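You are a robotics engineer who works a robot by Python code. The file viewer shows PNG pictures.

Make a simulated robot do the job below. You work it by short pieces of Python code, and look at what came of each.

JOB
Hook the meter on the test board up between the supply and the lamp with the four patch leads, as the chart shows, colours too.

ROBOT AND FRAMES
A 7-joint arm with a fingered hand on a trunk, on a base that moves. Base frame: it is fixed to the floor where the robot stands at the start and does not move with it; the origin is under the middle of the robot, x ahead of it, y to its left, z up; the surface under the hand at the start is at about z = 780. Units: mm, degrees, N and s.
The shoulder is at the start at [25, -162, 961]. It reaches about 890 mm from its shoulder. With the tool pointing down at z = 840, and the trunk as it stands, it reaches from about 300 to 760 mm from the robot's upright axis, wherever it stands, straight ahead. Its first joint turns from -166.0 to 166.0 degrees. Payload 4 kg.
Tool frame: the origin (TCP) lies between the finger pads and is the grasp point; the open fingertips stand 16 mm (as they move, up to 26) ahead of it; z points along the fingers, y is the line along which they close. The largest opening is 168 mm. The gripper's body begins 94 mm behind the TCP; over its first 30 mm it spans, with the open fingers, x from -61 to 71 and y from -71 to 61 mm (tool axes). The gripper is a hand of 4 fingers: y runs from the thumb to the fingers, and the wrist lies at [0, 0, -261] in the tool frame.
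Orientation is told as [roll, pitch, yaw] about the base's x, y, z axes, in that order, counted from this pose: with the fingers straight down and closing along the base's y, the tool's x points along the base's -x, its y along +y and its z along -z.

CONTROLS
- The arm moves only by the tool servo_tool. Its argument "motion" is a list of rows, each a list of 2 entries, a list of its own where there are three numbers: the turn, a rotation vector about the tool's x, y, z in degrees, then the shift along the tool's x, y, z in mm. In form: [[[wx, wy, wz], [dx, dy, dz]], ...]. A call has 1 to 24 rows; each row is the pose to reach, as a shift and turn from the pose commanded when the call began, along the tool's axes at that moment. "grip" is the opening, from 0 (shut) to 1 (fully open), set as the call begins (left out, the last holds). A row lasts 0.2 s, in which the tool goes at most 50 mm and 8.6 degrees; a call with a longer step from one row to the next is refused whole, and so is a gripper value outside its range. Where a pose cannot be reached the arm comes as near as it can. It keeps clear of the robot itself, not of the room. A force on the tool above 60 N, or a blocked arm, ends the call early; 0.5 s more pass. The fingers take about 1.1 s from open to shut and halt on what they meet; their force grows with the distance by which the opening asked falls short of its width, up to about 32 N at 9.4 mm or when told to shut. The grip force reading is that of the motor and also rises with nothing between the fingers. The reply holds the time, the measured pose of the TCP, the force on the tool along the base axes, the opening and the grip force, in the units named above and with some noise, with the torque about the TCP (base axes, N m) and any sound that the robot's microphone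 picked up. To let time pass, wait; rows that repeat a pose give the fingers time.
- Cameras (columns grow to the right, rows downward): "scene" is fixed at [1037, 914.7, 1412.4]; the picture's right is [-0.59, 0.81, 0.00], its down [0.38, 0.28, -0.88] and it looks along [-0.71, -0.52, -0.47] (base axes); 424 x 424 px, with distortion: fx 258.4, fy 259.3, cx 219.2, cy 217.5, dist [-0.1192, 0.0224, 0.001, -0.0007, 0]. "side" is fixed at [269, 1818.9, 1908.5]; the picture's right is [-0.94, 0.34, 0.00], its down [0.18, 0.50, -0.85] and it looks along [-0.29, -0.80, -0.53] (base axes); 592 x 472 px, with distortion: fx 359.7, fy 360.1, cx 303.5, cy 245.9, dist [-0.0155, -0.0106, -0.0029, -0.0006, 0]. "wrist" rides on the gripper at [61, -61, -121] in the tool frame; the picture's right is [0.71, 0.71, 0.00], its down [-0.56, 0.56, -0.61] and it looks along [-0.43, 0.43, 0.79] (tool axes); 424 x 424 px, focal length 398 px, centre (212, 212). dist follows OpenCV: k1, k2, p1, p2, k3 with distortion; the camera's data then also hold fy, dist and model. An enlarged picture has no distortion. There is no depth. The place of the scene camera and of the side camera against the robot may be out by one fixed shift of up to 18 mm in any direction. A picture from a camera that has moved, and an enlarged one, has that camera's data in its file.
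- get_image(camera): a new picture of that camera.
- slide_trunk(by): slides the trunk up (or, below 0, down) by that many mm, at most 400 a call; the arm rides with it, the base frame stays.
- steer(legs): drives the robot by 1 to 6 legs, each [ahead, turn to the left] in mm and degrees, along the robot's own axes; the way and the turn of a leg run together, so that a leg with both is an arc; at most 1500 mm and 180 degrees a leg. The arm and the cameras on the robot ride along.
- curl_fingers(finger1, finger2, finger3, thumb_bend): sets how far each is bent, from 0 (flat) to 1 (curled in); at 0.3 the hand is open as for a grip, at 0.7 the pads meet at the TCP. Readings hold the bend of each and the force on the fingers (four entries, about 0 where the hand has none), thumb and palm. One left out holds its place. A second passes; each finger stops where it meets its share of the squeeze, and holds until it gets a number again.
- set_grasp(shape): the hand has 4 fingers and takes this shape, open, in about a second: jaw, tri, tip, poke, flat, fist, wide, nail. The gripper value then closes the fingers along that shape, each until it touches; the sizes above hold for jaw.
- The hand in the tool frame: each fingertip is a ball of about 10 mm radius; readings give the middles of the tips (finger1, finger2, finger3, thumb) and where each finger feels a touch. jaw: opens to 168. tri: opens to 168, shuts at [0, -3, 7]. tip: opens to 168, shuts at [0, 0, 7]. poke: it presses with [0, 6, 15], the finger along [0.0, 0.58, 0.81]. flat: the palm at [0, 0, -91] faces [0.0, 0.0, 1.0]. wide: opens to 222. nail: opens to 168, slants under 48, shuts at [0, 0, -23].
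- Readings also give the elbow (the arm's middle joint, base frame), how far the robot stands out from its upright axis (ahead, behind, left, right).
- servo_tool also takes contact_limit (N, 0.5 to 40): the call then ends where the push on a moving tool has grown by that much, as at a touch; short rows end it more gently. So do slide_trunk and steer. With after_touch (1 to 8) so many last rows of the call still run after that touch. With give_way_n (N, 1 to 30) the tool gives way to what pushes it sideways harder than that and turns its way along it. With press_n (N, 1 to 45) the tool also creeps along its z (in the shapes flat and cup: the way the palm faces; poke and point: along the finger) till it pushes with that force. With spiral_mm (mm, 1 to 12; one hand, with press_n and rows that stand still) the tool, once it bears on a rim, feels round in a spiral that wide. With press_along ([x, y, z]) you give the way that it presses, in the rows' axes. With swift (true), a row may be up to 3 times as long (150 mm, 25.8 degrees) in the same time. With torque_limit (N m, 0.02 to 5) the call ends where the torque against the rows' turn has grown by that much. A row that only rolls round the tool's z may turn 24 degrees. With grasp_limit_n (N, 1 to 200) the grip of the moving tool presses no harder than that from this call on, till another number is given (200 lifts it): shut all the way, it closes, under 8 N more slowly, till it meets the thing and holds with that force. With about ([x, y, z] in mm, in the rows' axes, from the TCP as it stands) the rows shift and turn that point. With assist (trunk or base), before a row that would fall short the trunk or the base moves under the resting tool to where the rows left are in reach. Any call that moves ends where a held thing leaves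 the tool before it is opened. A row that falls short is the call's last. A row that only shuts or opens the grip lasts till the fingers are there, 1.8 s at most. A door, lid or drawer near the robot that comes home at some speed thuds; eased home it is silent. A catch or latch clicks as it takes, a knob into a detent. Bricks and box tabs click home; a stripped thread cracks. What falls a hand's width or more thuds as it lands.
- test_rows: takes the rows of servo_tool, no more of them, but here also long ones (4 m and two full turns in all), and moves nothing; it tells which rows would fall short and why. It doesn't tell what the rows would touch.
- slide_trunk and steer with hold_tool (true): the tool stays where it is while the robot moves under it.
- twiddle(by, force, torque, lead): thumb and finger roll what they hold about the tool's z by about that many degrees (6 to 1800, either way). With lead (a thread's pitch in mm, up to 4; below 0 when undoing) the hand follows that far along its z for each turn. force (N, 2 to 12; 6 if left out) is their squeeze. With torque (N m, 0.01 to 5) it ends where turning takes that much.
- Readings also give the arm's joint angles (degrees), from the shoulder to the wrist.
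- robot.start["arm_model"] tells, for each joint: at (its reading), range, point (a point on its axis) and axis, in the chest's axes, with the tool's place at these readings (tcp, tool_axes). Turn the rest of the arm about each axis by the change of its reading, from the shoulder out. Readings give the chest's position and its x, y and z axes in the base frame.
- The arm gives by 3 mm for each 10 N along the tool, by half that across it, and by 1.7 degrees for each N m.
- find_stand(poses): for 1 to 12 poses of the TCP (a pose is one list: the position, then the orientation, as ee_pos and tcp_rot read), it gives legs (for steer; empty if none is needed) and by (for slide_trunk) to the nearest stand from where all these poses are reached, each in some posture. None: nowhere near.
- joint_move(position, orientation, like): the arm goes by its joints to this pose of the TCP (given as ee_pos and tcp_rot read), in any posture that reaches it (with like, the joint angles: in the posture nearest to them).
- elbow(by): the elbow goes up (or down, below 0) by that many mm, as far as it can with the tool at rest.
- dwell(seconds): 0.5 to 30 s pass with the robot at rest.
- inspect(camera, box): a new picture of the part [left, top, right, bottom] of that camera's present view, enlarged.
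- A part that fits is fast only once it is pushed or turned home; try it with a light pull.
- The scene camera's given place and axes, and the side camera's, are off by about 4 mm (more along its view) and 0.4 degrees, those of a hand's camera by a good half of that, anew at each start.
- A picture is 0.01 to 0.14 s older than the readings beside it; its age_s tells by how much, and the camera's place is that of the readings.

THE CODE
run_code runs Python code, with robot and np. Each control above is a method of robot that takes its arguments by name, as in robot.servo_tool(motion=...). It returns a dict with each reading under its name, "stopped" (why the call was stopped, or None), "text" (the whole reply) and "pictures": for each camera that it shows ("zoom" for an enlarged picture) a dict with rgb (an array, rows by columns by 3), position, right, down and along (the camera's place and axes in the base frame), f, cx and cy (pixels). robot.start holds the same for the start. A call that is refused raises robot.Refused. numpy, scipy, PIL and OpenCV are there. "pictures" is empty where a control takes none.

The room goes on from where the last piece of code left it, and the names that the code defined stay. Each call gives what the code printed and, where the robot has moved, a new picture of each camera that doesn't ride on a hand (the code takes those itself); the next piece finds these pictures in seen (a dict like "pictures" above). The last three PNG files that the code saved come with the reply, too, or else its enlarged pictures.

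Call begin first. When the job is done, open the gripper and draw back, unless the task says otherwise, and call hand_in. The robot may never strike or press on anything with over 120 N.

Request:
begin()

```text
The code runs in /workdir/runs/start0.
clock: 0.0
ee_pos: [173.2, -346.6, 1050.5]
tcp_rot: [-0.1, 0.0, 0.0]
wrist_force: [-0.7, -0.2, 0.3]
ft_torque: [-0.02, 0.01, 0.0]
finger_gap: 167.9
gripper_force: 0.1
shape: jaw
bend: [0.3, 0.3, 0.3, 0.3]
finger forces: [0.1, 0.0, 0.0, 0.0, 0.0, 0.0]
fingertips: [[93.1, 0.0, 7.1], [0.0, 93.1, 7.0], [-92.7, 0.2, 6.9], [-0.9, -93.5, 7.8]]
joint angles: [102.1, -51.0, -19.3, 114.6, 0.0, 84.7, -141.1]
elbow: [-5.0, -121.0, 1299.7]
trunk travel left (down, up): [-525.0, 65.0]
robot x, y, heading: [-0.1, 0.4, -0.2]
stands out: [278.0, 255.0, 267.0, 451.0]
chest position: [-1.3, 0.2, 1040.8]
chest axes: [[1.0, 0.0, 0.0001], [0.0, 1.0, 0.0001], [-0.0001, -0.0001, 1.0]]
at 0 s; pictures: scene, side
```

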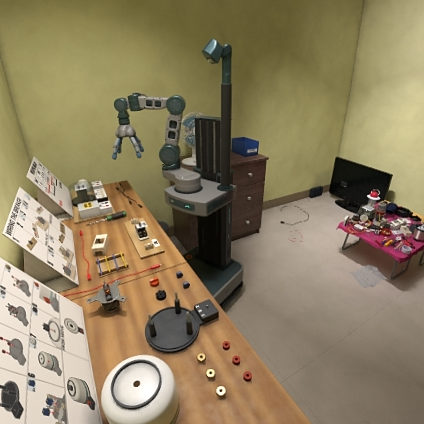

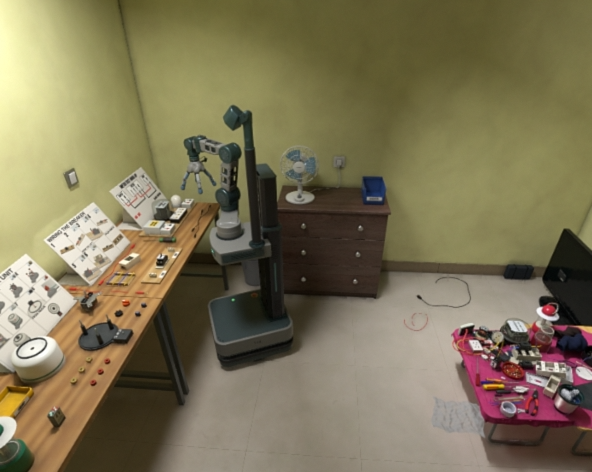

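```python
print(robot.start.keys())
print(robot.start['arm_model'])
r=robot.inspect(camera='side',box=[100,150,220,270])
r=robot.inspect(camera='scene',box=[20,140,140,260])
r=robot.get_image(camera='wrist')
print(r['text'])
print({k:v for k,v in r['pictures']['wrist'].items() if k!='rgb'})
from PIL import Image
Image.fromarray(r['pictures']['wrist']['rgb']).save('w.png')
```

```text
dict_keys(['stopped', 'text', 'clock', 'ee_pos', 'tcp_rot', 'wrist_force', 'ft_torque', 'finger_gap', 'gripper_force', 'shape', 'bend', 'finger forces', 'fingertips', 'joint angles', 'elbow', 'trunk travel left (down, up)', 'robot x, y, heading', 'stands out', 'chest position', 'chest axes', 'pictures', 'arm_model'])
{'at': [102.08, -50.96, -19.31, 114.58, -0.02, 84.73, -141.1], 'range': [[-164.0, 164.0], [-135.0, 135.0], [-84.0, 118.0], [2.0, 147.0], [-84.0, 84.0], [-115.0, 115.0], [-172.0, 172.0]], 'point': [[60.0, 0.0, -159.7], [25.3, -162.3, -79.7], [25.3, -162.3, 0.1], [-7.8, -121.1, 259.5], [126.5, -287.7, 275.8], [173.3, -345.7, 269.0], [173.3, -345.7, 199.0]], 'axis': [[-0.0001, -0.0001, -1.0], [-0.0001, -0.0001, -1.0], [0.7784, 0.6278, -0.0001], [0.7784, 0.6278, -0.0001], [-0.0577, 0.0715, -0.9958], [0.7782, 0.628, 0.0], [0.0, 0.0, -1.0]], 'slides': [False, False, False, False, False, False, False], 'tcp': [173.3, -345.7, 8.2], 'tool_axes': [[-1.0, -0.0002, 0.0], [-0.0002, 1.0, 0.0], [0.0, 0.0, -1.0]]}
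taken
{'position': array([ 111. , -405.5, 1169.2]), 'right': array([-7.074e-01,  7.068e-01,  2.000e-04]), 'down': array([0.5576, 0.558 , 0.6146]), 'along': array([ 0.4342,  0.435 , -0.7888]), 'f': 398.1, 'cx': 212.0, 'cy': 212.0, 'age_s': 0.044}
at 0 s; pictures: w.png
```

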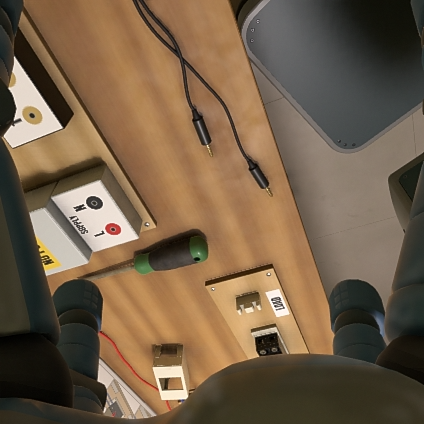

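```python
def zoom(cam,box,name):
    r=robot.inspect(camera=cam,box=box)
    p=r['pictures']['zoom']
    Image.fromarray(p['rgb']).save(name)
    return p
p=zoom('side',[100,150,220,270],'a.png')
print(p['rgb'].shape, {k:v for k,v in p.items() if k!='rgb'})
p=zoom('scene',[20,140,140,260],'b.png')
p=zoom('scene',[50,200,200,350],'c.png')
```

```text
(476, 592, 3) {'position': array([ 269. , 1818.9, 1908.5]), 'right': array([-0.9411,  0.3382,  0.    ]), 'down': array([ 0.18  ,  0.5009, -0.8466]), 'along': array([-0.2863, -0.7967, -0.5323]), 'f': 1421.5, 'cx': 865.2, 'cy': 379.1, 'age_s': 0.029}
at 0 s; pictures: a.png, b.png, c.png
```

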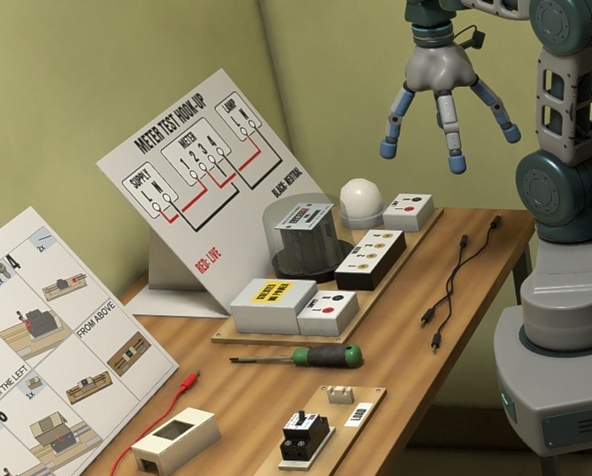

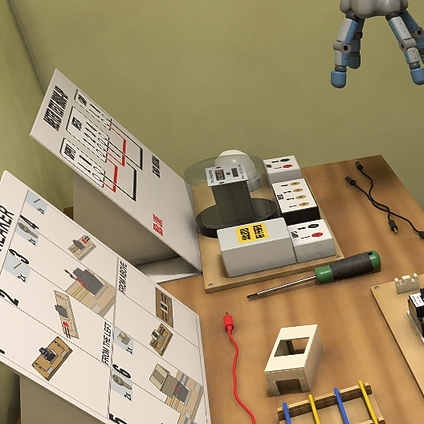

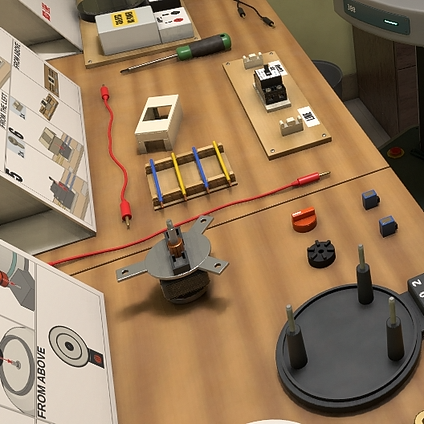

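```python
p=zoom('side',[105,160,175,225],'a.png')
p=zoom('side',[40,230,190,350],'b.png')
p=zoom('scene',[30,240,130,340],'c.png')
```

```text
at 0 s; pictures: a.png, b.png, c.png
```

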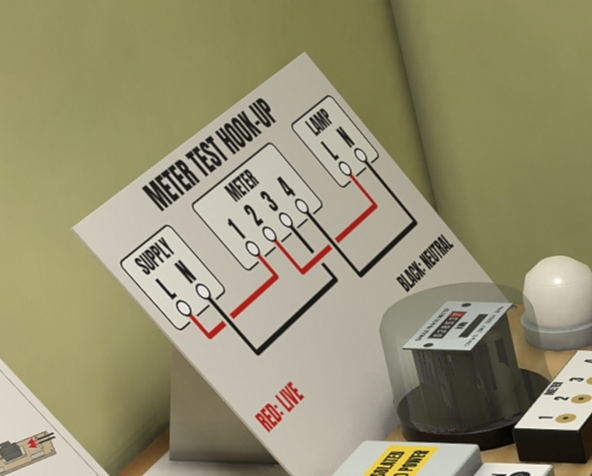

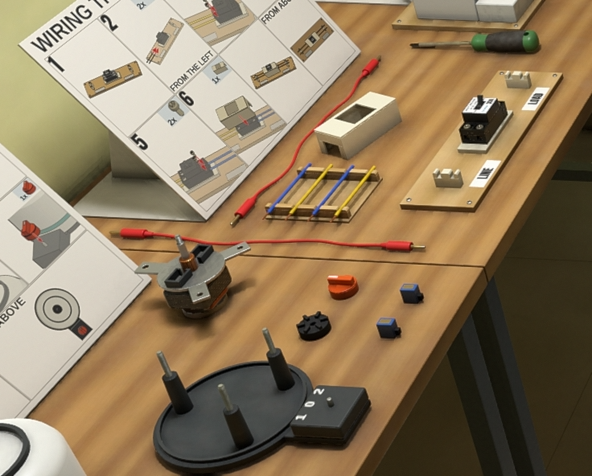

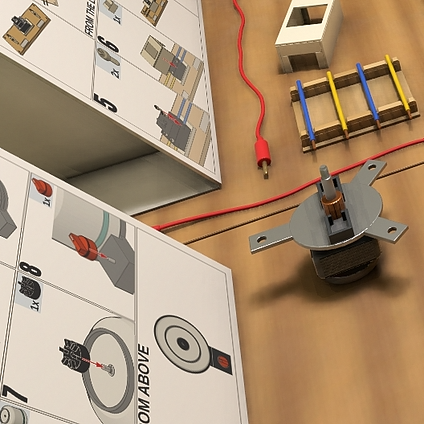

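```python
p=zoom('side',[115,178,165,213],'a.png')
im=Image.fromarray(p['rgb']); im.resize((im.width*2,im.height*2),Image.LANCZOS).save('a.png')
p=zoom('scene',[25,155,75,215],'b.png')
im=Image.fromarray(p['rgb']); im.resize((im.width*2,im.height*2),Image.LANCZOS).save('b.png')
p=zoom('side',[140,185,215,245],'c.png')
im=Image.fromarray(p['rgb']); im.resize((im.width*2,im.height*2),Image.LANCZOS).save('c.png')
```

```text
at 0 s; pictures: a.png, b.png, c.png
```

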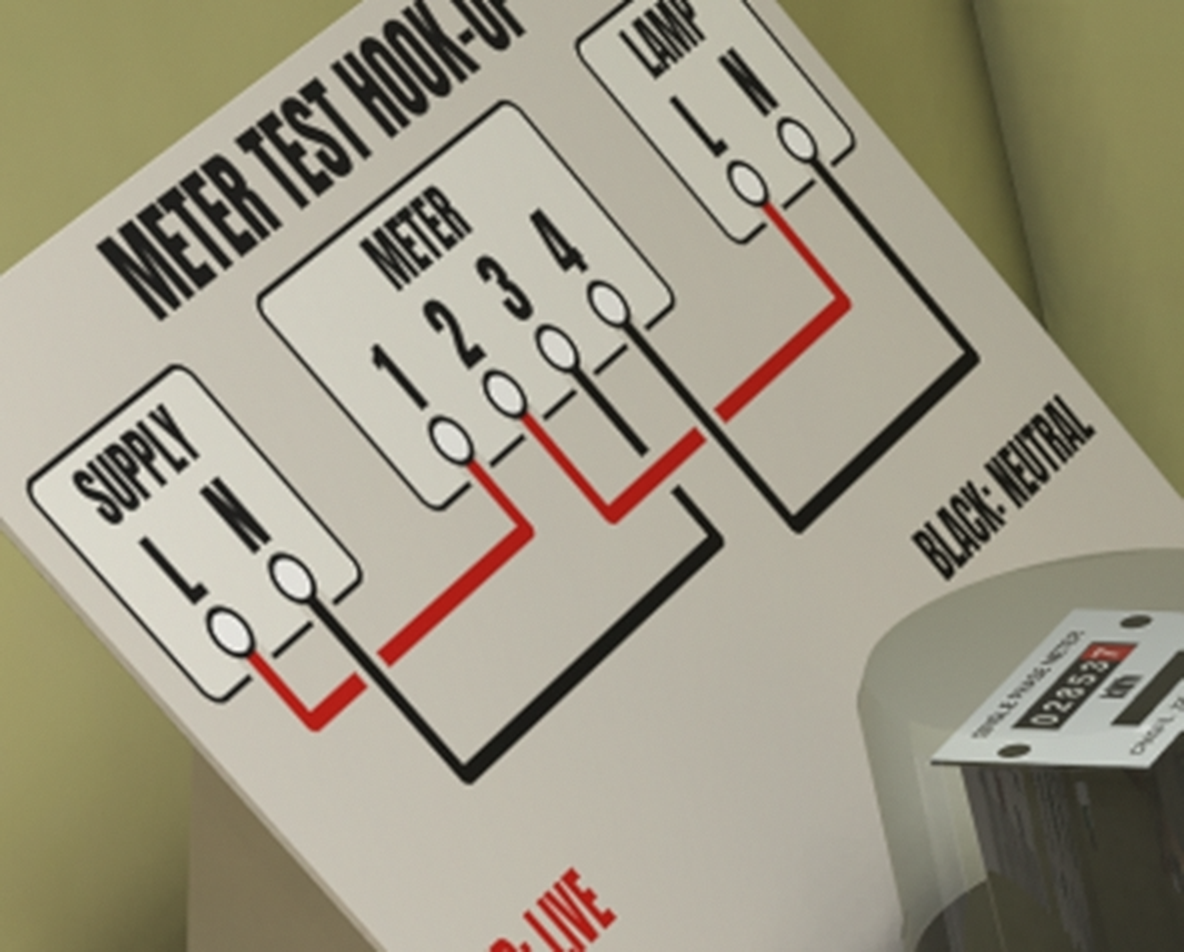

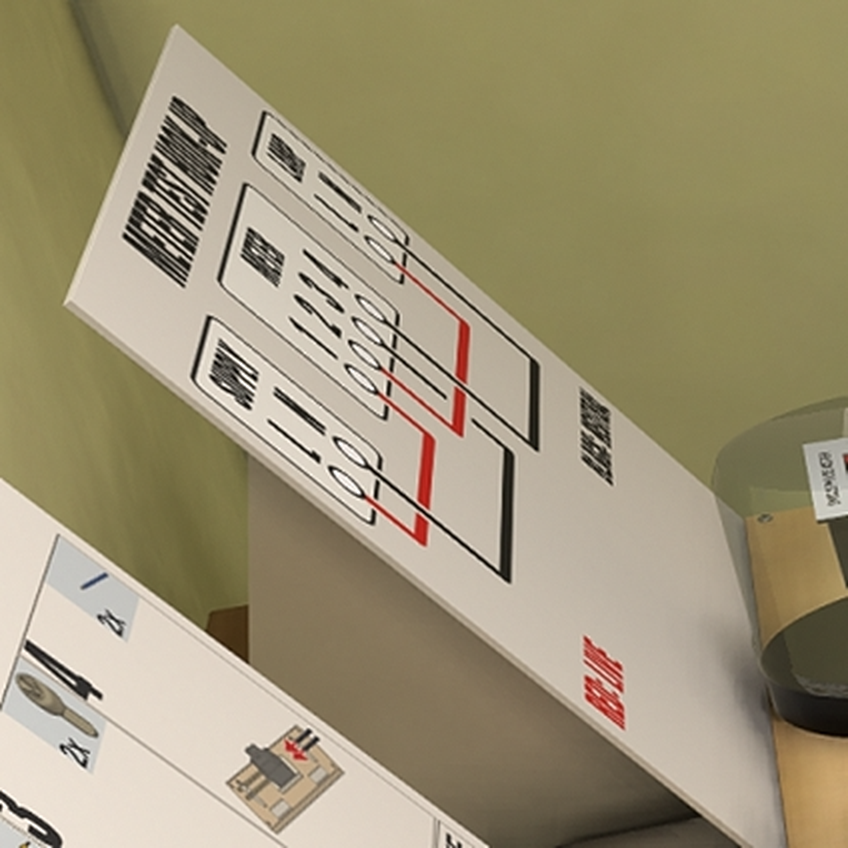

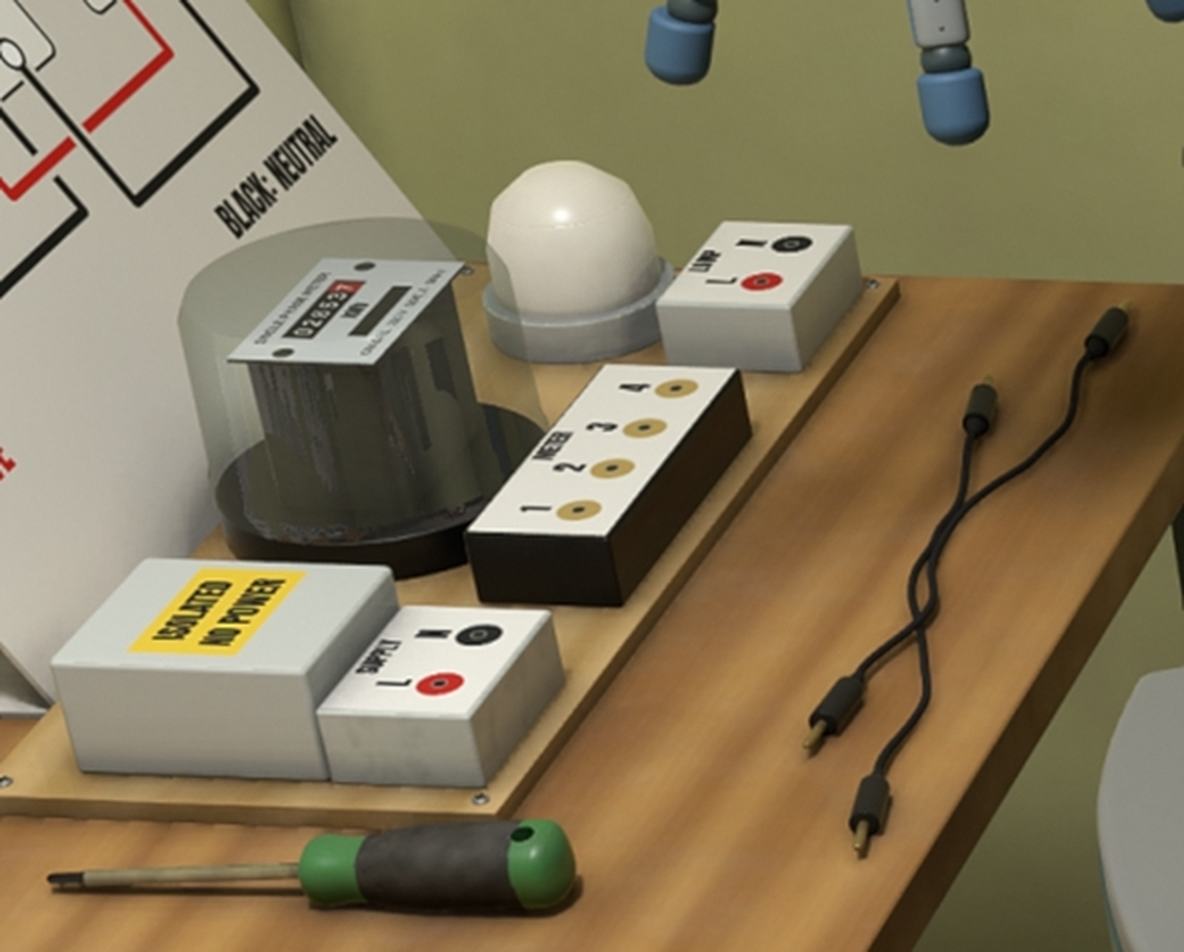

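```python
import cv2, time
from scipy.spatial.transform import Rotation as Rot
from PIL import ImageDraw
np.set_printoptions(precision=1,suppress=True,linewidth=160)
R0=np.diag([-1.,1,-1])
def rpy2R(rpy): return Rot.from_euler('xyz',rpy,degrees=True).as_matrix()@R0
def R2rpy(R): return Rot.from_matrix(R@R0.T).as_euler('xyz',degrees=True)
def unit(v): v=np.array(v,float); return v/np.linalg.norm(v)
def ray(p,u,v):
    if 'dist' in p and p['dist'] is not None:
        K=np.array([[p['f'],0,p['cx']],[0,p.get('fy',p['f']),p['cy']],[0,0,1]])
        x,y=cv2.undistortPoints(np.array([[[u,v]]],float),K,np.array(p['dist'],float))[0,0]
    else:
        x=(u-p['cx'])/p['f']; y=(v-p['cy'])/p['f']
    return np.array(p['position'],float),unit(x*np.array(p['right'])+y*np.array(p['down'])+np.array(p['along']))
def onz(p,u,v,z):
    o,d=ray(p,u,v); return o+d*(z-o[2])/d[2]
def proj(p,X):
    d=np.array(X,float)-p['position']; z=d@p['along']
    return np.array([p['cx']+p['f']*(d@p['right'])/z,p['cy']+p['f']*(d@p['down'])/z])
def tri(rays):
    A=np.zeros((3,3));b=np.zeros(3)
    for o,d in rays:
        M=np.eye(3)-np.outer(d,d);A+=M;b+=M@o
    X=np.linalg.solve(A,b)
    return X,[float(np.linalg.norm(np.cross(X-o,d))) for o,d in rays]
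pc=p
pts=dict(SL=(439,684),SN=(478,635),M1=(578,510),M2=(611,468),M3=(644,428),M4=(676,388),LL=(761,282),LN=(791,244))
for k,(u,v) in pts.items(): print(k,onz(pc,u/2,v/2,825))
for k,(u,v) in dict(b1=(835,705),b1t=(810,750),b2=(870,803),b2t=(861,852),b3=(980,408),b4=(1107,332),edge1=(900,945),edge2=(1184,500),edge3=(1184,285),edge4=(900,278),bc1=(500,815),bc2=(900,290)).items(): print(k,onz(pc,u/2,v/2,783))
S=robot.start['pictures']['side']; C=robot.start['pictures']['scene']
print(S.keys())
for k,(u,v) in dict(r1=(131,229),r2=(105,274),r3=(140,292),r4=(70,289),e1=(162,298),e2=(60,460)).items(): print(k,onz(S,u,v,783))
```

```text
SL [ 402.8 -274.   825. ]
SN [ 386.8 -310.3  825. ]
M1 [ 343.4 -407.9  825. ]
M2 [ 328.3 -442.6  825. ]
M3 [ 312.9 -476.3  825. ]
M4 [ 297.4 -511.1  825. ]
LL [ 254.4 -607.9  825. ]
LN [ 238.4 -644.4  825. ]
b1 [ 258.4 -283.   783. ]
b1t [ 271.1 -249.1  783. ]
b2 [ 252.7 -198.5  783. ]
b2t [ 259.6 -161.5  783. ]
b3 [ 173.2 -535.3  783. ]
b4 [ 110.1 -594.2  783. ]
edge1 [252.3 -87.  783. ]
edge2 [ 100.6 -415.8  783. ]
edge3 [  70.1 -632.5  783. ]
edge4 [ 192.9 -684.6  783. ]
bc1 [ 389.5 -237.9  783. ]
bc2 [ 194.2 -671.4  783. ]
dict_keys(['position', 'right', 'down', 'along', 'f', 'cx', 'cy', 'fy', 'dist', 'model', 'age_s', 'rgb'])
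r1 [ 629.8 -424.4  783. ]
r2 [738.6  45.6 783. ]
r3 [560.9 264.4 783. ]
r4 [891.9 124.4 783. ]
e1 [460.1 347.4 783. ]
e2 [ 779.  1042.1  783. ]
at 0 s; pictures: none, as the robot has not moved
```

```python
def show(r,keys=('ee_pos','tcp_rot','wrist_force','finger_gap','gripper_force','bend','finger forces','fingertips')):
    print('stopped:',r['stopped'],'|',' '.join(f"{k}={r.get(k)}" for k in keys))
for sh in ['tip','nail']:
    r=robot.set_grasp(shape=sh); show(r,('shape','finger_gap','bend','fingertips'))
    for g in [0.5,0.3,0.2,0.12,0.06,0]:
        r=robot.servo_tool(motion=[[[0,0,0],[0,0,0]]],grip=g); show(r,('finger_gap','bend','fingertips'))
    if sh=='tip':
        p=zoom('side',[165,135,235,200],'a.png')
p=zoom('side',[165,135,235,200],'b.png')
print(r['text'])
print(r['pictures'].keys())
Image.fromarray(robot.get_image(camera='wrist')['pictures']['wrist']['rgb']).save('c.png')
```

```text
stopped: None | shape=tip finger_gap=167.9 bend=[0.08, 0.3, 0.08, 0.3] fingertips=[[119.4, 0.0, -8.8], [0.0, 93.1, 7.0], [-120.1, -0.8, -8.9], [-0.9, -93.5, 7.8]]
stopped: None | finger_gap=83.6 bend=[0.05, 0.5, 0.05, 0.5] fingertips=[[123.9, 0.5, -11.3], [-0.3, 51.0, 7.0], [-124.2, 0.3, -11.7], [-0.2, -50.6, 6.8]]
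stopped: None | finger_gap=49.9 bend=[0.04, 0.59, 0.04, 0.58] fingertips=[[123.4, -0.2, -13.3], [0.5, 32.7, 6.1], [-124.8, -1.0, -13.6], [-0.1, -33.9, 7.3]]
stopped: None | finger_gap=31.2 bend=[0.07, 0.69, 0.07, 0.63] fingertips=[[119.9, 0.3, -10.5], [-0.5, 15.0, 2.0], [-120.6, -0.1, -10.5], [-0.6, -19.1, 3.4]]
stopped: None | finger_gap=21.3 bend=[0.08, 0.73, 0.08, 0.66] fingertips=[[119.7, -0.2, -9.5], [-0.1, 6.2, -0.8], [-119.9, 0.5, -8.9], [0.4, -11.6, 2.0]]
stopped: None | finger_gap=10.1 bend=[0.04, 0.69, 0.04, 0.67] fingertips=[[124.1, 0.3, -12.7], [-0.7, 12.5, 5.0], [-123.8, -0.2, -13.0], [-0.3, -14.1, 6.2]]
stopped: None | finger_gap=0.1 bend=[0.08, 0.71, 0.08, 0.7] fingertips=[[119.9, 0.0, -9.3], [0.4, 6.3, 5.5], [-120.1, 0.6, -9.5], [-0.2, -6.3, 6.2]]
stopped: None | shape=nail finger_gap=167.1 bend=[0.05, 0.35, 0.05, 0.3] fingertips=[[123.9, -0.7, -11.9], [-0.1, 83.3, 9.9], [-123.6, 0.1, -11.3], [-0.7, -89.3, 8.9]]
stopped: None | finger_gap=79.8 bend=[0.05, 0.51, 0.05, 0.51] fingertips=[[123.9, -0.7, -11.9], [0.5, 49.9, 5.7], [-123.6, 0.1, -11.3], [-0.1, -49.1, 6.0]]
stopped: None | finger_gap=50.6 bend=[0.05, 0.63, 0.04, 0.45] fingertips=[[123.2, -0.2, -11.1], [-0.2, 32.8, -20.4], [-123.4, -0.2, -12.4], [-0.6, -34.3, -20.8]]
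stopped: None | finger_gap=34.1 bend=[0.06, 0.71, 0.06, 0.45] fingertips=[[123.2, -0.2, -11.1], [0.1, 24.6, -25.4], [-123.0, 0.1, -10.6], [-0.7, -26.2, -23.4]]
stopped: None | finger_gap=20.0 bend=[0.05, 0.73, 0.05, 0.5] fingertips=[[123.2, -0.2, -11.1], [-0.2, 19.4, -23.5], [-123.5, -0.1, -11.8], [-0.3, -19.4, -23.1]]
stopped: None | finger_gap=10.2 bend=[0.06, 0.76, 0.06, 0.55] fingertips=[[121.9, 0.5, -12.2], [-0.2, 12.8, -25.6], [-123.6, -0.1, -12.0], [0.0, -13.7, -24.3]]
stopped: None | finger_gap=0.0 bend=[0.08, 0.79, 0.07, 0.6] fingertips=[[120.5, 0.2, -9.9], [-0.1, 6.9, -25.1], [-121.4, -0.3, -9.6], [0.4, -6.3, -25.2]]
clock: 16.8
ee_pos: [173.2, -346.6, 1050.5]
tcp_rot: [-0.1, 0.0, 0.0]
wrist_force: [-0.1, 0.0, -0.3]
mean force: [0.0, 0.1, -0.16]
ft_torque: [0.01, 0.0, -0.03]
finger_gap: 0.0
gripper_force: 32.7
shape: nail
bend: [0.08, 0.79, 0.07, 0.6]
finger forces: [0.0, 0.0, 0.0, 0.0, 0.0, 0.0]
fingertips: [[120.5, 0.2, -9.9], [-0.1, 6.9, -25.1], [-121.4, -0.3, -9.6], [0.4, -6.3, -25.2]]
joint angles: [102.1, -51.0, -19.3, 114.6, 0.0, 84.7, -141.1]
elbow: [-5.0, -121.0, 1299.7]
joints allow a turn about the tool's z of: [350.0, -30.0]
trunk travel left (down, up): [-525.0, 65.0]
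robot x, y, heading: [-0.1, 0.4, -0.2]
stands out: [308.0, 255.0, 267.0, 430.0]
chest position: [-1.2, 0.2, 1040.8]
chest axes: [[1.0, 0.0, 0.0], [0.0, 1.0, 0.0001], [0.0, -0.0001, 1.0]]
dict_keys([])
at 17 s; pictures: scene, side, a.png, b.png, c.png
```

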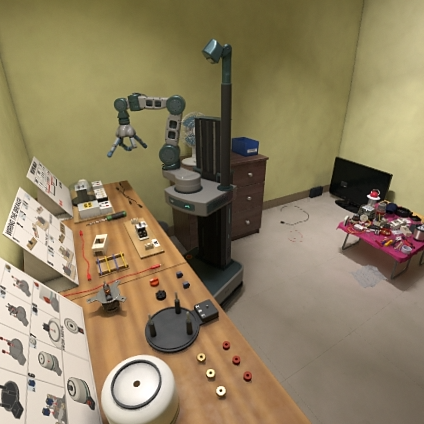

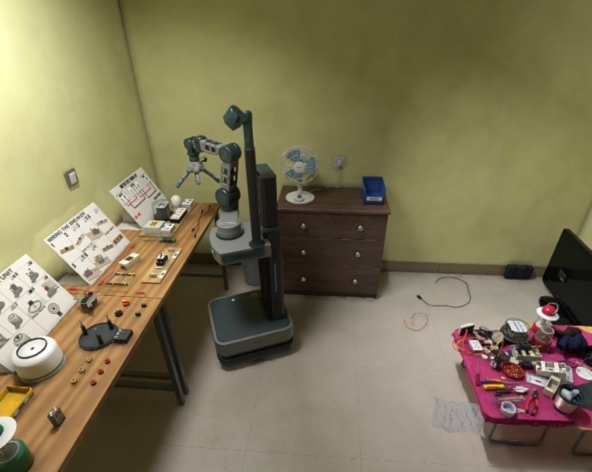

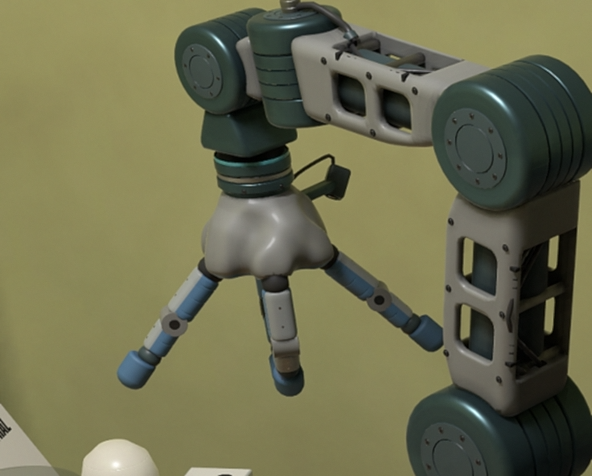

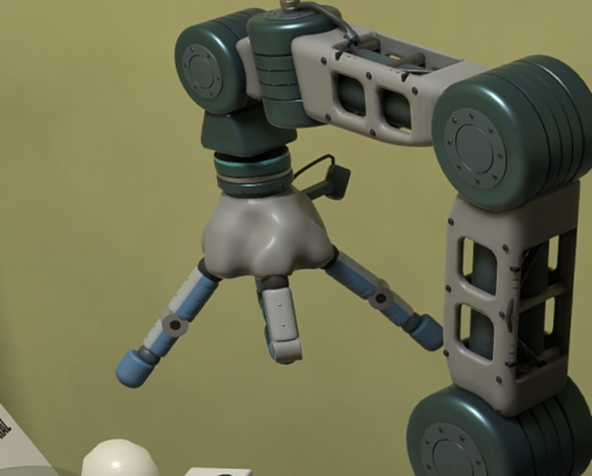

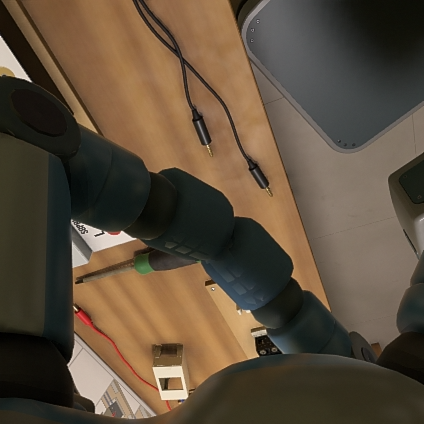

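```python
r=robot.set_grasp(shape='tip'); show(r,('shape','finger_gap','bend','fingertips'))
for b in [0,0.15,0.3,0.45,0.6,0.7,0.8,0.9,1.0]:
    r=robot.curl_fingers(finger3=b); print(b,r['bend'],r['fingertips'][2],r['fingertips'][1], r['shape'])
p=zoom('side',[165,135,235,200],'a.png')
r=robot.curl_fingers(finger2=0.62,thumb_bend=0.62); show(r)
p=zoom('side',[165,135,235,200],'b.png')
Image.fromarray(robot.get_image(camera='wrist')['pictures']['wrist']['rgb']).save('c.png')
```

```text
stopped: None | shape=tip finger_gap=165.6 bend=[0.05, 0.34, 0.06, 0.31] fingertips=[[123.3, -0.4, -11.7], [-0.3, 84.7, 9.1], [-123.1, -0.4, -11.9], [0.4, -88.0, 9.2]]
0 [0.05, 0.3, 0.0, 0.3] [-125.9, 0.2, -14.3] [0.1, 92.7, 7.6] fingers
0.15 [0.05, 0.3, 0.15, 0.3] [-112.3, -0.1, -3.4] [0.1, 92.7, 7.6] fingers
0.3 [0.05, 0.3, 0.3, 0.3] [-92.8, -0.2, 7.0] [0.1, 92.7, 7.6] fingers
0.45 [0.05, 0.3, 0.39, 0.3] [-73.7, 0.3, 8.8] [0.1, 92.7, 7.6] fingers
0.6 [0.05, 0.3, 0.59, 0.3] [-31.7, -0.5, 7.3] [0.1, 92.7, 7.6] fingers
0.7 [0.05, 0.3, 0.69, 0.3] [-10.4, 0.5, 7.1] [0.1, 92.7, 7.6] fingers
0.8 [0.05, 0.3, 0.79, 0.3] [8.4, -0.3, -7.9] [0.1, 92.7, 7.6] fingers
0.9 [0.05, 0.3, 0.89, 0.3] [20.7, -0.5, -29.2] [0.1, 92.7, 7.6] fingers
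1.0 [0.05, 0.3, 0.99, 0.3] [23.9, -0.1, -51.3] [0.1, 92.7, 7.6] fingers
stopped: None | ee_pos=[173.2, -346.6, 1050.5] tcp_rot=[-0.1, 0.0, 0.0] wrist_force=[0.1, -0.7, -0.4] finger_gap=112.8 gripper_force=0.1 bend=[0.05, 0.54, 1.0, 0.62] finger forces=[0.1, 0.0, 0.1, 0.0, 0.0, 0.0] fingertips=[[124.3, 0.3, -12.5], [0.3, 40.9, 13.1], [22.2, -0.4, -51.4], [0.4, -26.6, 6.8]]
at 28 s; pictures: scene, side, a.png, b.png, c.png
```

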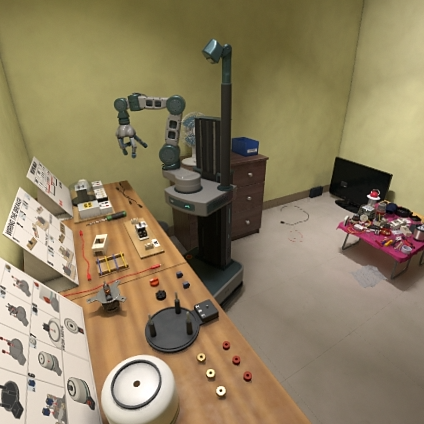

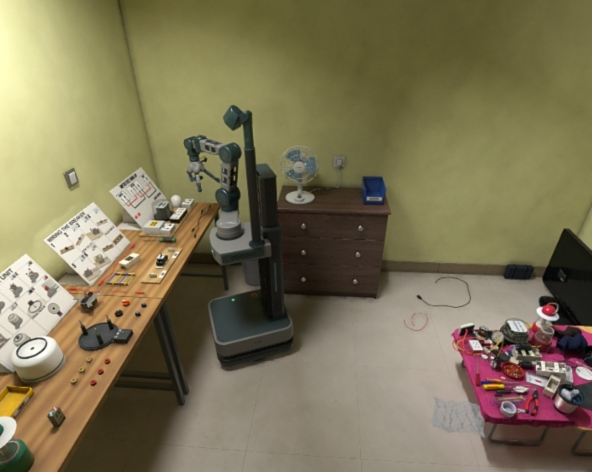

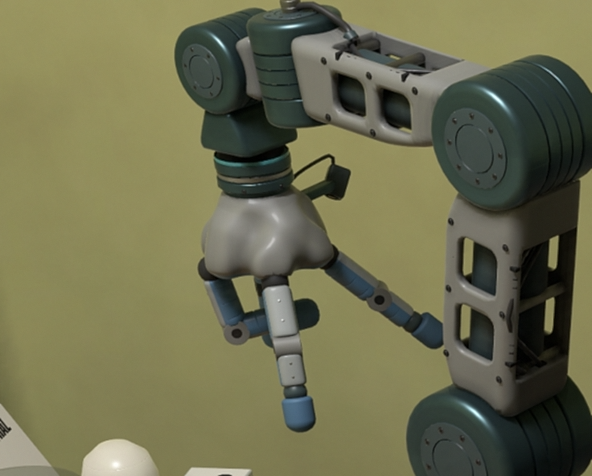

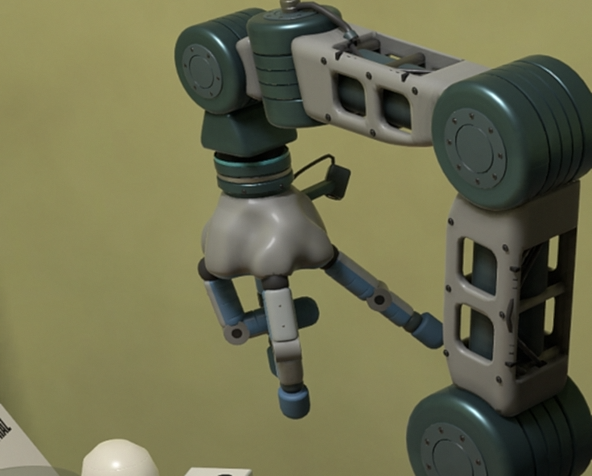

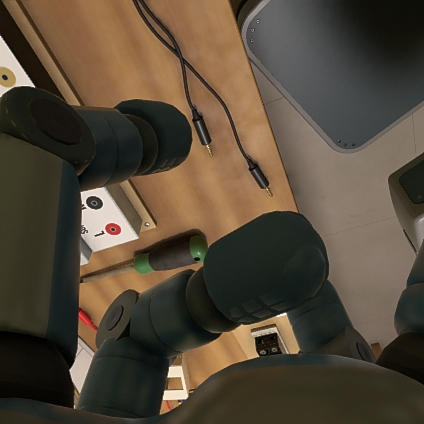

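```python
r=robot.curl_fingers(finger2=0.62,thumb_bend=0.62); show(r,('finger_gap','bend','finger forces','fingertips'))
r=robot.curl_fingers(finger1=1.0); show(r,('finger_gap','bend','finger forces','fingertips'))
r=robot.dwell(seconds=1.5); show(r,('finger_gap','bend','finger forces','fingertips'))
p=zoom('side',[165,135,235,200],'a.png')
for b in [0.64,0.66,0.68,0.7,0.72,0.76]:
    r=robot.curl_fingers(finger2=b,thumb_bend=b); show(r,('finger_gap','gripper_force','bend','finger forces','fingertips'))
p=zoom('scene',[95,100,160,165],'b.png')
Image.fromarray(robot.get_image(camera='wrist')['pictures']['wrist']['rgb']).save('c.png')
```

```text
stopped: None | finger_gap=112.8 bend=[0.05, 0.62, 1.0, 0.62] finger forces=[0.0, 0.1, 0.1, 0.0, 0.0, 0.0] fingertips=[[124.3, 0.3, -12.5], [0.0, 26.1, 7.4], [22.2, -0.4, -51.4], [0.4, -26.6, 6.8]]
stopped: None | finger_gap=61.5 bend=[0.4, 0.62, 1.0, 0.62] finger forces=[0.0, 0.0, 0.0, 0.0, 0.0, 0.0] fingertips=[[71.3, 0.0, 15.4], [0.4, 26.1, 7.2], [22.2, -0.4, -51.4], [0.4, -26.6, 6.8]]
stopped: None | finger_gap=14.0 bend=[0.78, 0.62, 0.99, 0.62] finger forces=[0.0, 0.0, 0.1, 0.0, 0.0, 0.0] fingertips=[[-6.2, -0.5, -4.1], [0.4, 26.1, 7.2], [21.6, -0.1, -52.2], [0.4, -26.6, 6.8]]
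stopped: None | finger_gap=26.7 gripper_force=0.0 bend=[0.87, 0.64, 1.0, 0.64] finger forces=[0.0, 0.0, 0.0, 0.0, 0.0, 0.1] fingertips=[[-17.5, -0.7, -23.1], [0.8, 22.5, 6.4], [20.7, 0.2, -54.1], [0.0, -22.4, 7.4]]
stopped: None | finger_gap=27.5 gripper_force=0.1 bend=[0.88, 0.66, 1.0, 0.66] finger forces=[0.0, 0.1, 0.1, 0.1, 0.0, 0.0] fingertips=[[-17.9, -0.2, -26.7], [0.0, 18.5, 7.0], [21.6, 0.0, -55.0], [1.1, -18.0, 6.7]]
stopped: None | finger_gap=26.1 gripper_force=0.1 bend=[0.89, 0.68, 1.0, 0.68] finger forces=[0.0, 0.0, 0.0, 0.0, 0.0, 0.0] fingertips=[[-18.0, -0.4, -28.1], [-0.1, 13.9, 6.7], [21.2, 0.1, -55.8], [-0.3, -12.6, 6.7]]
stopped: None | finger_gap=25.3 gripper_force=0.1 bend=[0.89, 0.7, 1.0, 0.7] finger forces=[0.1, 0.0, 0.0, 0.1, 0.0, 0.1] fingertips=[[-18.0, -0.4, -28.1], [0.0, 10.1, 7.1], [21.2, 0.1, -55.8], [-0.4, -9.3, 6.8]]
stopped: None | finger_gap=23.5 gripper_force=0.1 bend=[0.89, 0.71, 1.0, 0.72] finger forces=[0.0, 0.1, 0.1, 0.0, 0.0, 0.0] fingertips=[[-18.0, -0.4, -28.1], [-0.2, 8.1, 5.0], [21.2, 0.1, -55.8], [-0.1, -7.6, 5.9]]
stopped: None | finger_gap=22.4 gripper_force=0.0 bend=[0.89, 0.71, 1.0, 0.74] finger forces=[0.1, 0.0, 0.0, 0.0, 0.0, 0.0] fingertips=[[-18.0, -0.4, -28.1], [0.2, 7.4, 3.9], [21.2, 0.1, -55.8], [-0.8, -5.6, 3.8]]
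at 38 s; pictures: scene, side, a.png, b.png, c.png
```

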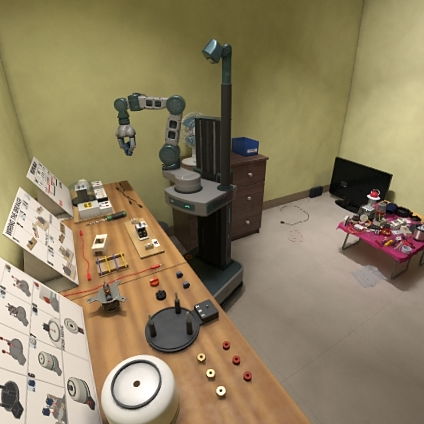

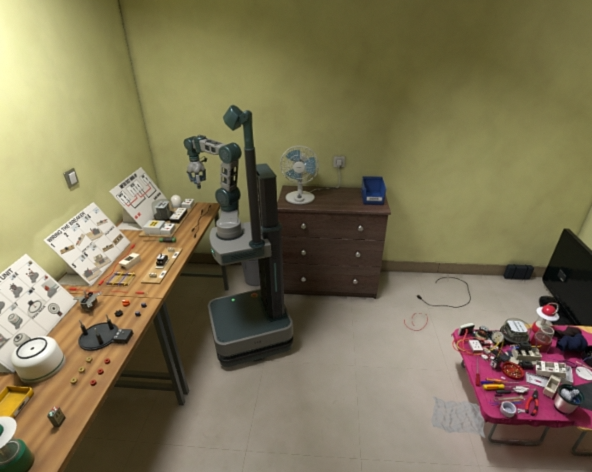

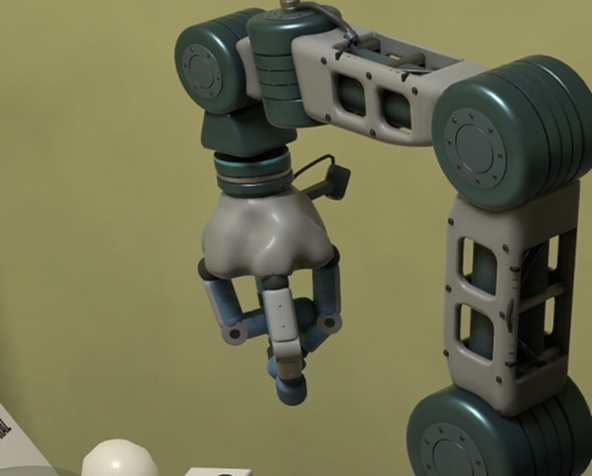

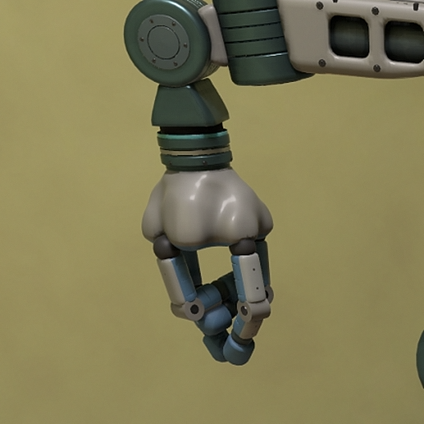

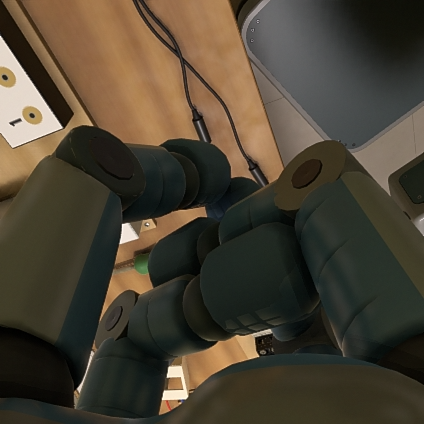

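```python
r=robot.curl_fingers(finger1=0.1,finger2=0.3,thumb_bend=0.3); r=robot.dwell(seconds=1.5)
r=robot.set_grasp(shape='wide'); r=robot.dwell(seconds=1); show(r,('bend','fingertips'))
st={'r':r}
def upd(r): st['r']=r; return r
def pose():
    r=st['r']; return np.array(r['ee_pos'],float),rpy2R(r['tcp_rot'])
def rows_to(P,R,step=40,astep=7.5,base=None):
    P0,Ra=pose() if base is None else base
    d=Ra.T@(np.array(P,float)-P0); w=Rot.from_matrix(Ra.T@R).as_rotvec(degrees=True)
    n=max(1,int(np.ceil(max(np.linalg.norm(d)/step,np.linalg.norm(w)/astep))))
    return [[list(map(float,w*i/n)),list(map(float,d*i/n))] for i in range(1,n+1)]
def perr(P,R):
    P0,Ra=pose(); return np.array(P)-P0, np.linalg.norm(Rot.from_matrix(Ra.T@R).as_rotvec(degrees=True))
def goto(P,R=None,step=40,astep=7.5,verbose=True,**kw):
    if R is None: R=pose()[1]
    for it in range(8):
        rows=rows_to(P,R,step,astep)
        more=len(rows)>24
        r=upd(robot.servo_tool(motion=rows[:24],**kw))
        if r['stopped'] or not more: break
    e,a=perr(P,R)
    if verbose or r['stopped']: print('goto',np.array(P),'err',e,round(a,1),'F',r['wrist_force'],'q',r['joint angles'],'STOP '+str(r['stopped']) if r['stopped'] else '')
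    return r
def test(P,R):
    rows=rows_to(P,R)
    if len(rows)>24: rows=rows_to(P,R,step=np.linalg.norm(np.array(P)-pose()[0])/20+1,astep=12)
    t=robot.test_rows(motion=rows); print(t['text']); return t
def wrist(name=None,scale=2):
    p=robot.get_image(camera='wrist')['pictures']['wrist']
    if name:
        im=Image.fromarray(p['rgb']); im.resize((im.width*scale,im.height*scale),Image.LANCZOS).save(name)
    return p
def zoom(cam,box,name=None,scale=1):
    p=robot.inspect(camera=cam,box=[int(b) for b in box])['pictures']['zoom']
    if name:
        im=Image.fromarray(p['rgb']); im.resize((im.width*scale,im.height*scale),Image.LANCZOS).save(name)
    return p
t=test([230,-500,1020],rpy2R([0,0,0]))
print(t.keys())
```

```text
stopped: None | bend=[0.07, 0.08, 0.08, 0.04] fingertips=[[122.6, 0.7, -11.8], [-0.8, 120.9, -11.3], [-120.8, 0.0, -11.8], [0.3, -118.6, -9.1]]
every row is in reach
fingertips at the last pose, as now bent (base frame): [[108.0, -499.0, 1030.0], [230.0, -378.0, 1030.0], [351.0, -499.0, 1029.0], [230.0, -618.0, 1028.0]]
dict_keys(['stopped', 'text', 'every row is in reach', 'fingertips at the last pose, as now bent (base frame)', 'pictures'])
at 43 s; pictures: scene, side
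```

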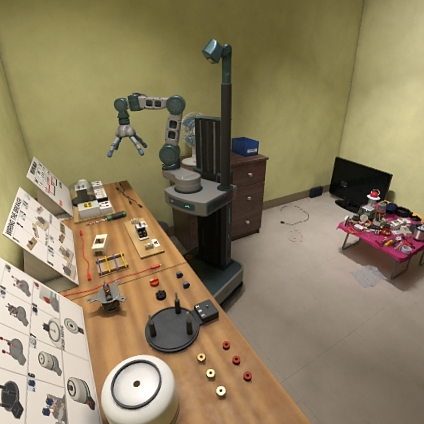

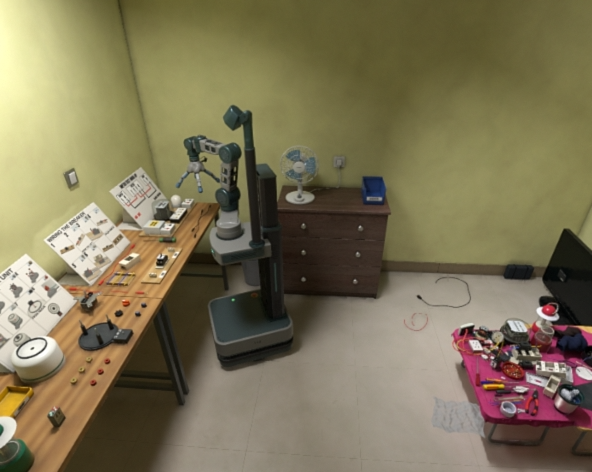

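```python
V={}
goto([230,-540,1020],rpy2R([0,0,0])); V['a']=wrist('a.png')
goto([160,-640,1000],rpy2R([0,0,0])); V['b']=wrist('b.png')
goto([260,-420,1000],rpy2R([0,0,0])); V['c']=wrist('c.png')
```

```text
goto [ 230 -540 1020] err [-0.3 -1.8  1.3] 0.0 F [0.0, -0.2, 0.1] q [94.3, -30.4, 20.9, 75.2, -0.4, 84.1, -153.6] 
goto [ 160 -640 1000] err [0.3 1.2 0.6] 0.1 F [0.5, 0.3, 0.6] q [95.8, -19.6, 43.8, 42.3, 0.2, 94.0, -166.4] 
goto [ 260 -420 1000] err [ 0.5 -0.7  1.6] 0.2 F [0.1, -0.1, -0.3] q [107.7, -61.8, 8.6, 95.7, 0.8, 75.6, -136.5]
at 48 s; pictures: scene, side, a.png, b.png, c.png
```

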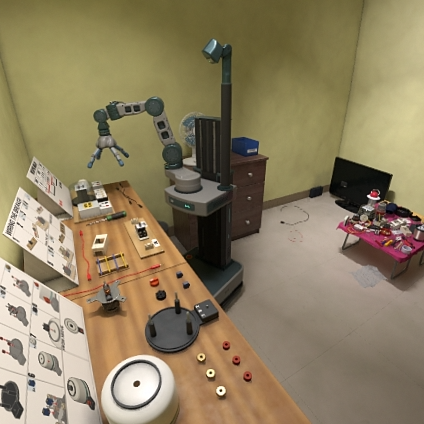

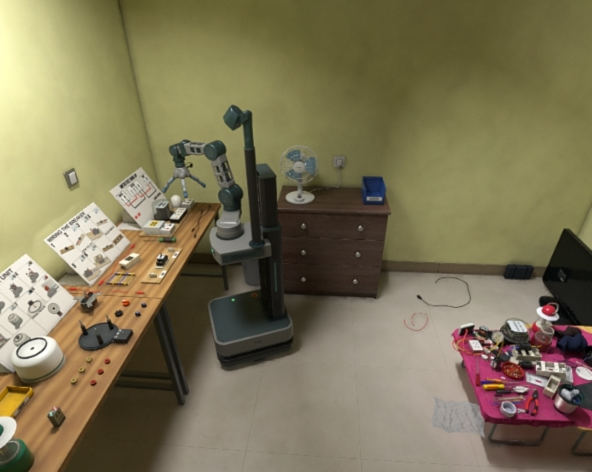

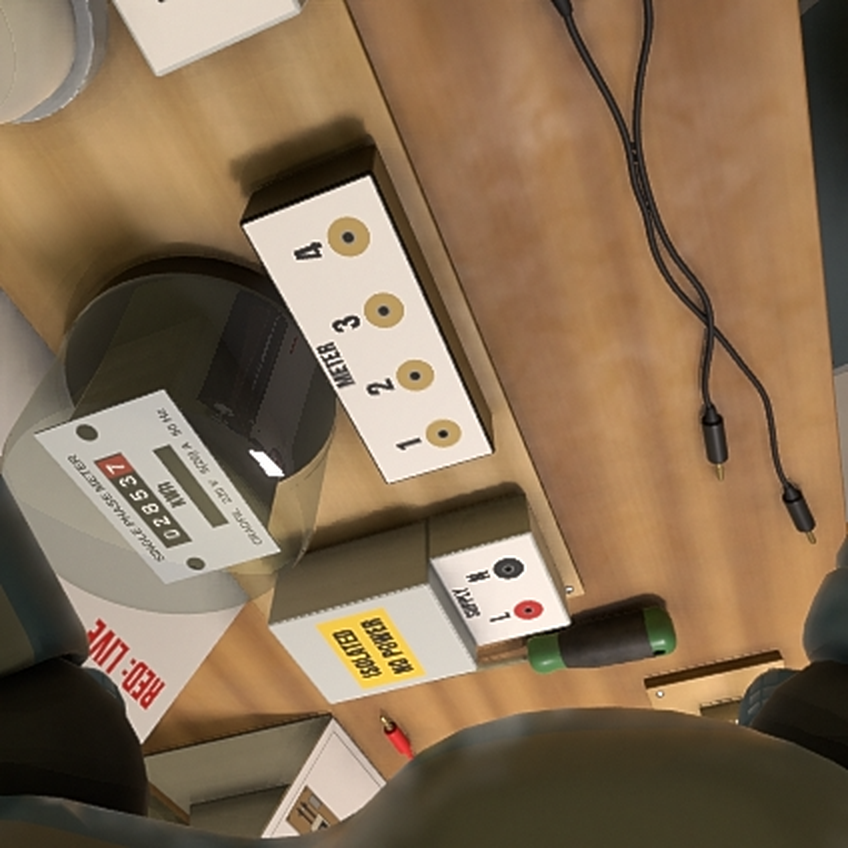

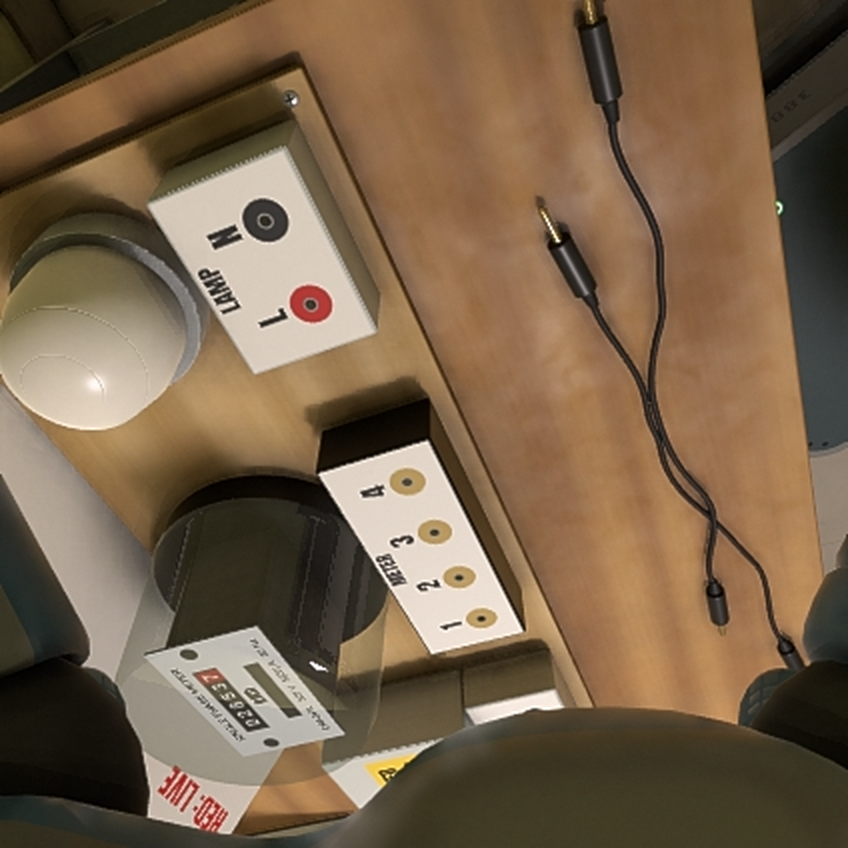

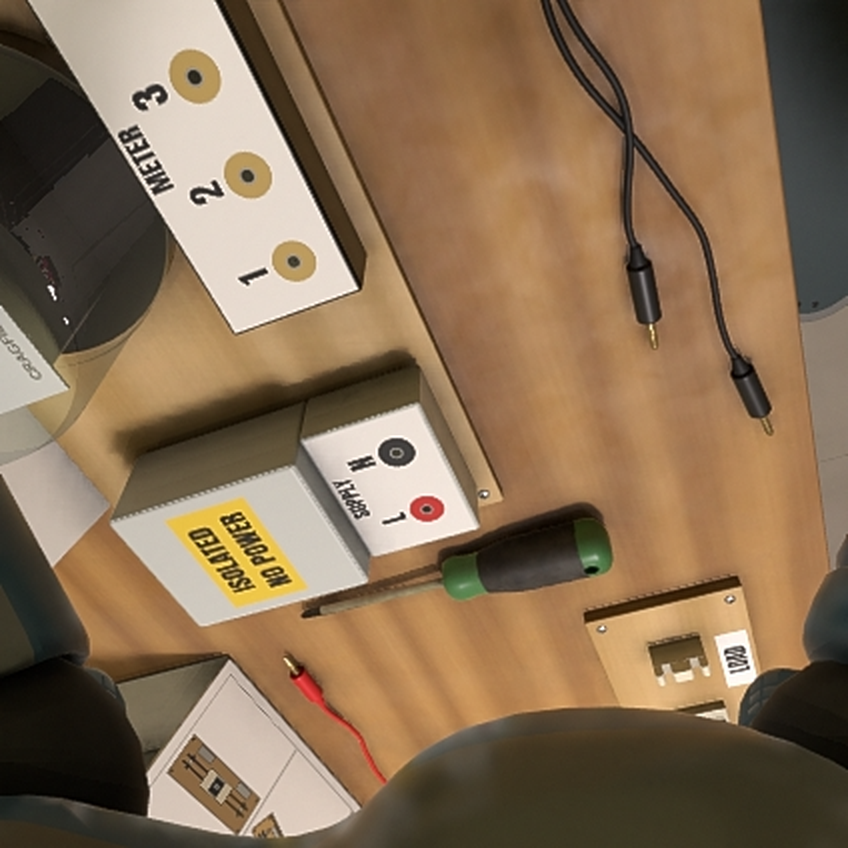

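```python
obs=dict(M4=dict(a=(348,237),b=(407,482)),M3=dict(a=(383,311),b=(434,532),c=(194,77)),M2=dict(a=(415,376),b=(458,577),c=(247,176)),M1=dict(a=(443,434),b=(481,618),c=(294,261)),SN=dict(a=(508,568),c=(396,453)),SL=dict(a=(528,610),c=(426,509)),
 b1t=dict(a=(721,478),b=(723,635),c=(655,348)),b2t=dict(a=(813,543),c=(771,434)))
SK={}
for k,o in obs.items():
    X,e=tri([ray(V[v],u/2-0.25,w/2-0.25) for v,(u,w) in o.items()]); print(k,X,np.round(e,2)); SK[k]=X
z=SK['M2'][2]
SK['LL']=onz(V['b'],310/2,304/2,z); SK['LN']=onz(V['b'],265/2,220/2,z); print(SK['LL'],SK['LN'])
for v in 'abc': V[v]['tag']=v
goto([270,-350,1020],rpy2R([0,0,-90])); V['d']=wrist('a.png')
goto([210,-480,1000],rpy2R([0,0,-90])); V['e']=wrist('b.png')
```

```text
M4 [ 292.8 -519.3  824.2] [0.4 0.4]
M3 [ 308.7 -484.4  824. ] [0.2 0.9 0.8]
M2 [ 324.1 -449.4  823.8] [0.2 0.7 0.9]
M1 [ 338.9 -414.5  824.2] [0.3 0.8 0.7]
SN [ 385.9 -312.4  819.4] [0.9 0.9]
SL [ 401.8 -275.7  820.3] [0.8 0.8]
b1t [ 267.1 -249.9  785.6] [1.5 1.4 1. ]
b2t [ 257.4 -152.4  777.4] [0.3 0.3]
[ 249.4 -618.1  823.8] [ 233.2 -654.7  823.8]
goto [ 270 -350 1020] err [-1.9  1.  -1.8] 0.1 F [0.2, -0.1, 0.1] q [98.7, -59.9, -4.9, 106.5, -1.5, 78.4, -37.4] 
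goto [ 210 -480 1000] err [ 2.1  0.3 -0.1] 0.5 F [0.1, 0.3, -0.2] q [104.4, -44.3, 10.7, 92.5, -1.8, 77.1, -58.6]
at 52 s; pictures: scene, side, a.png, b.png
```

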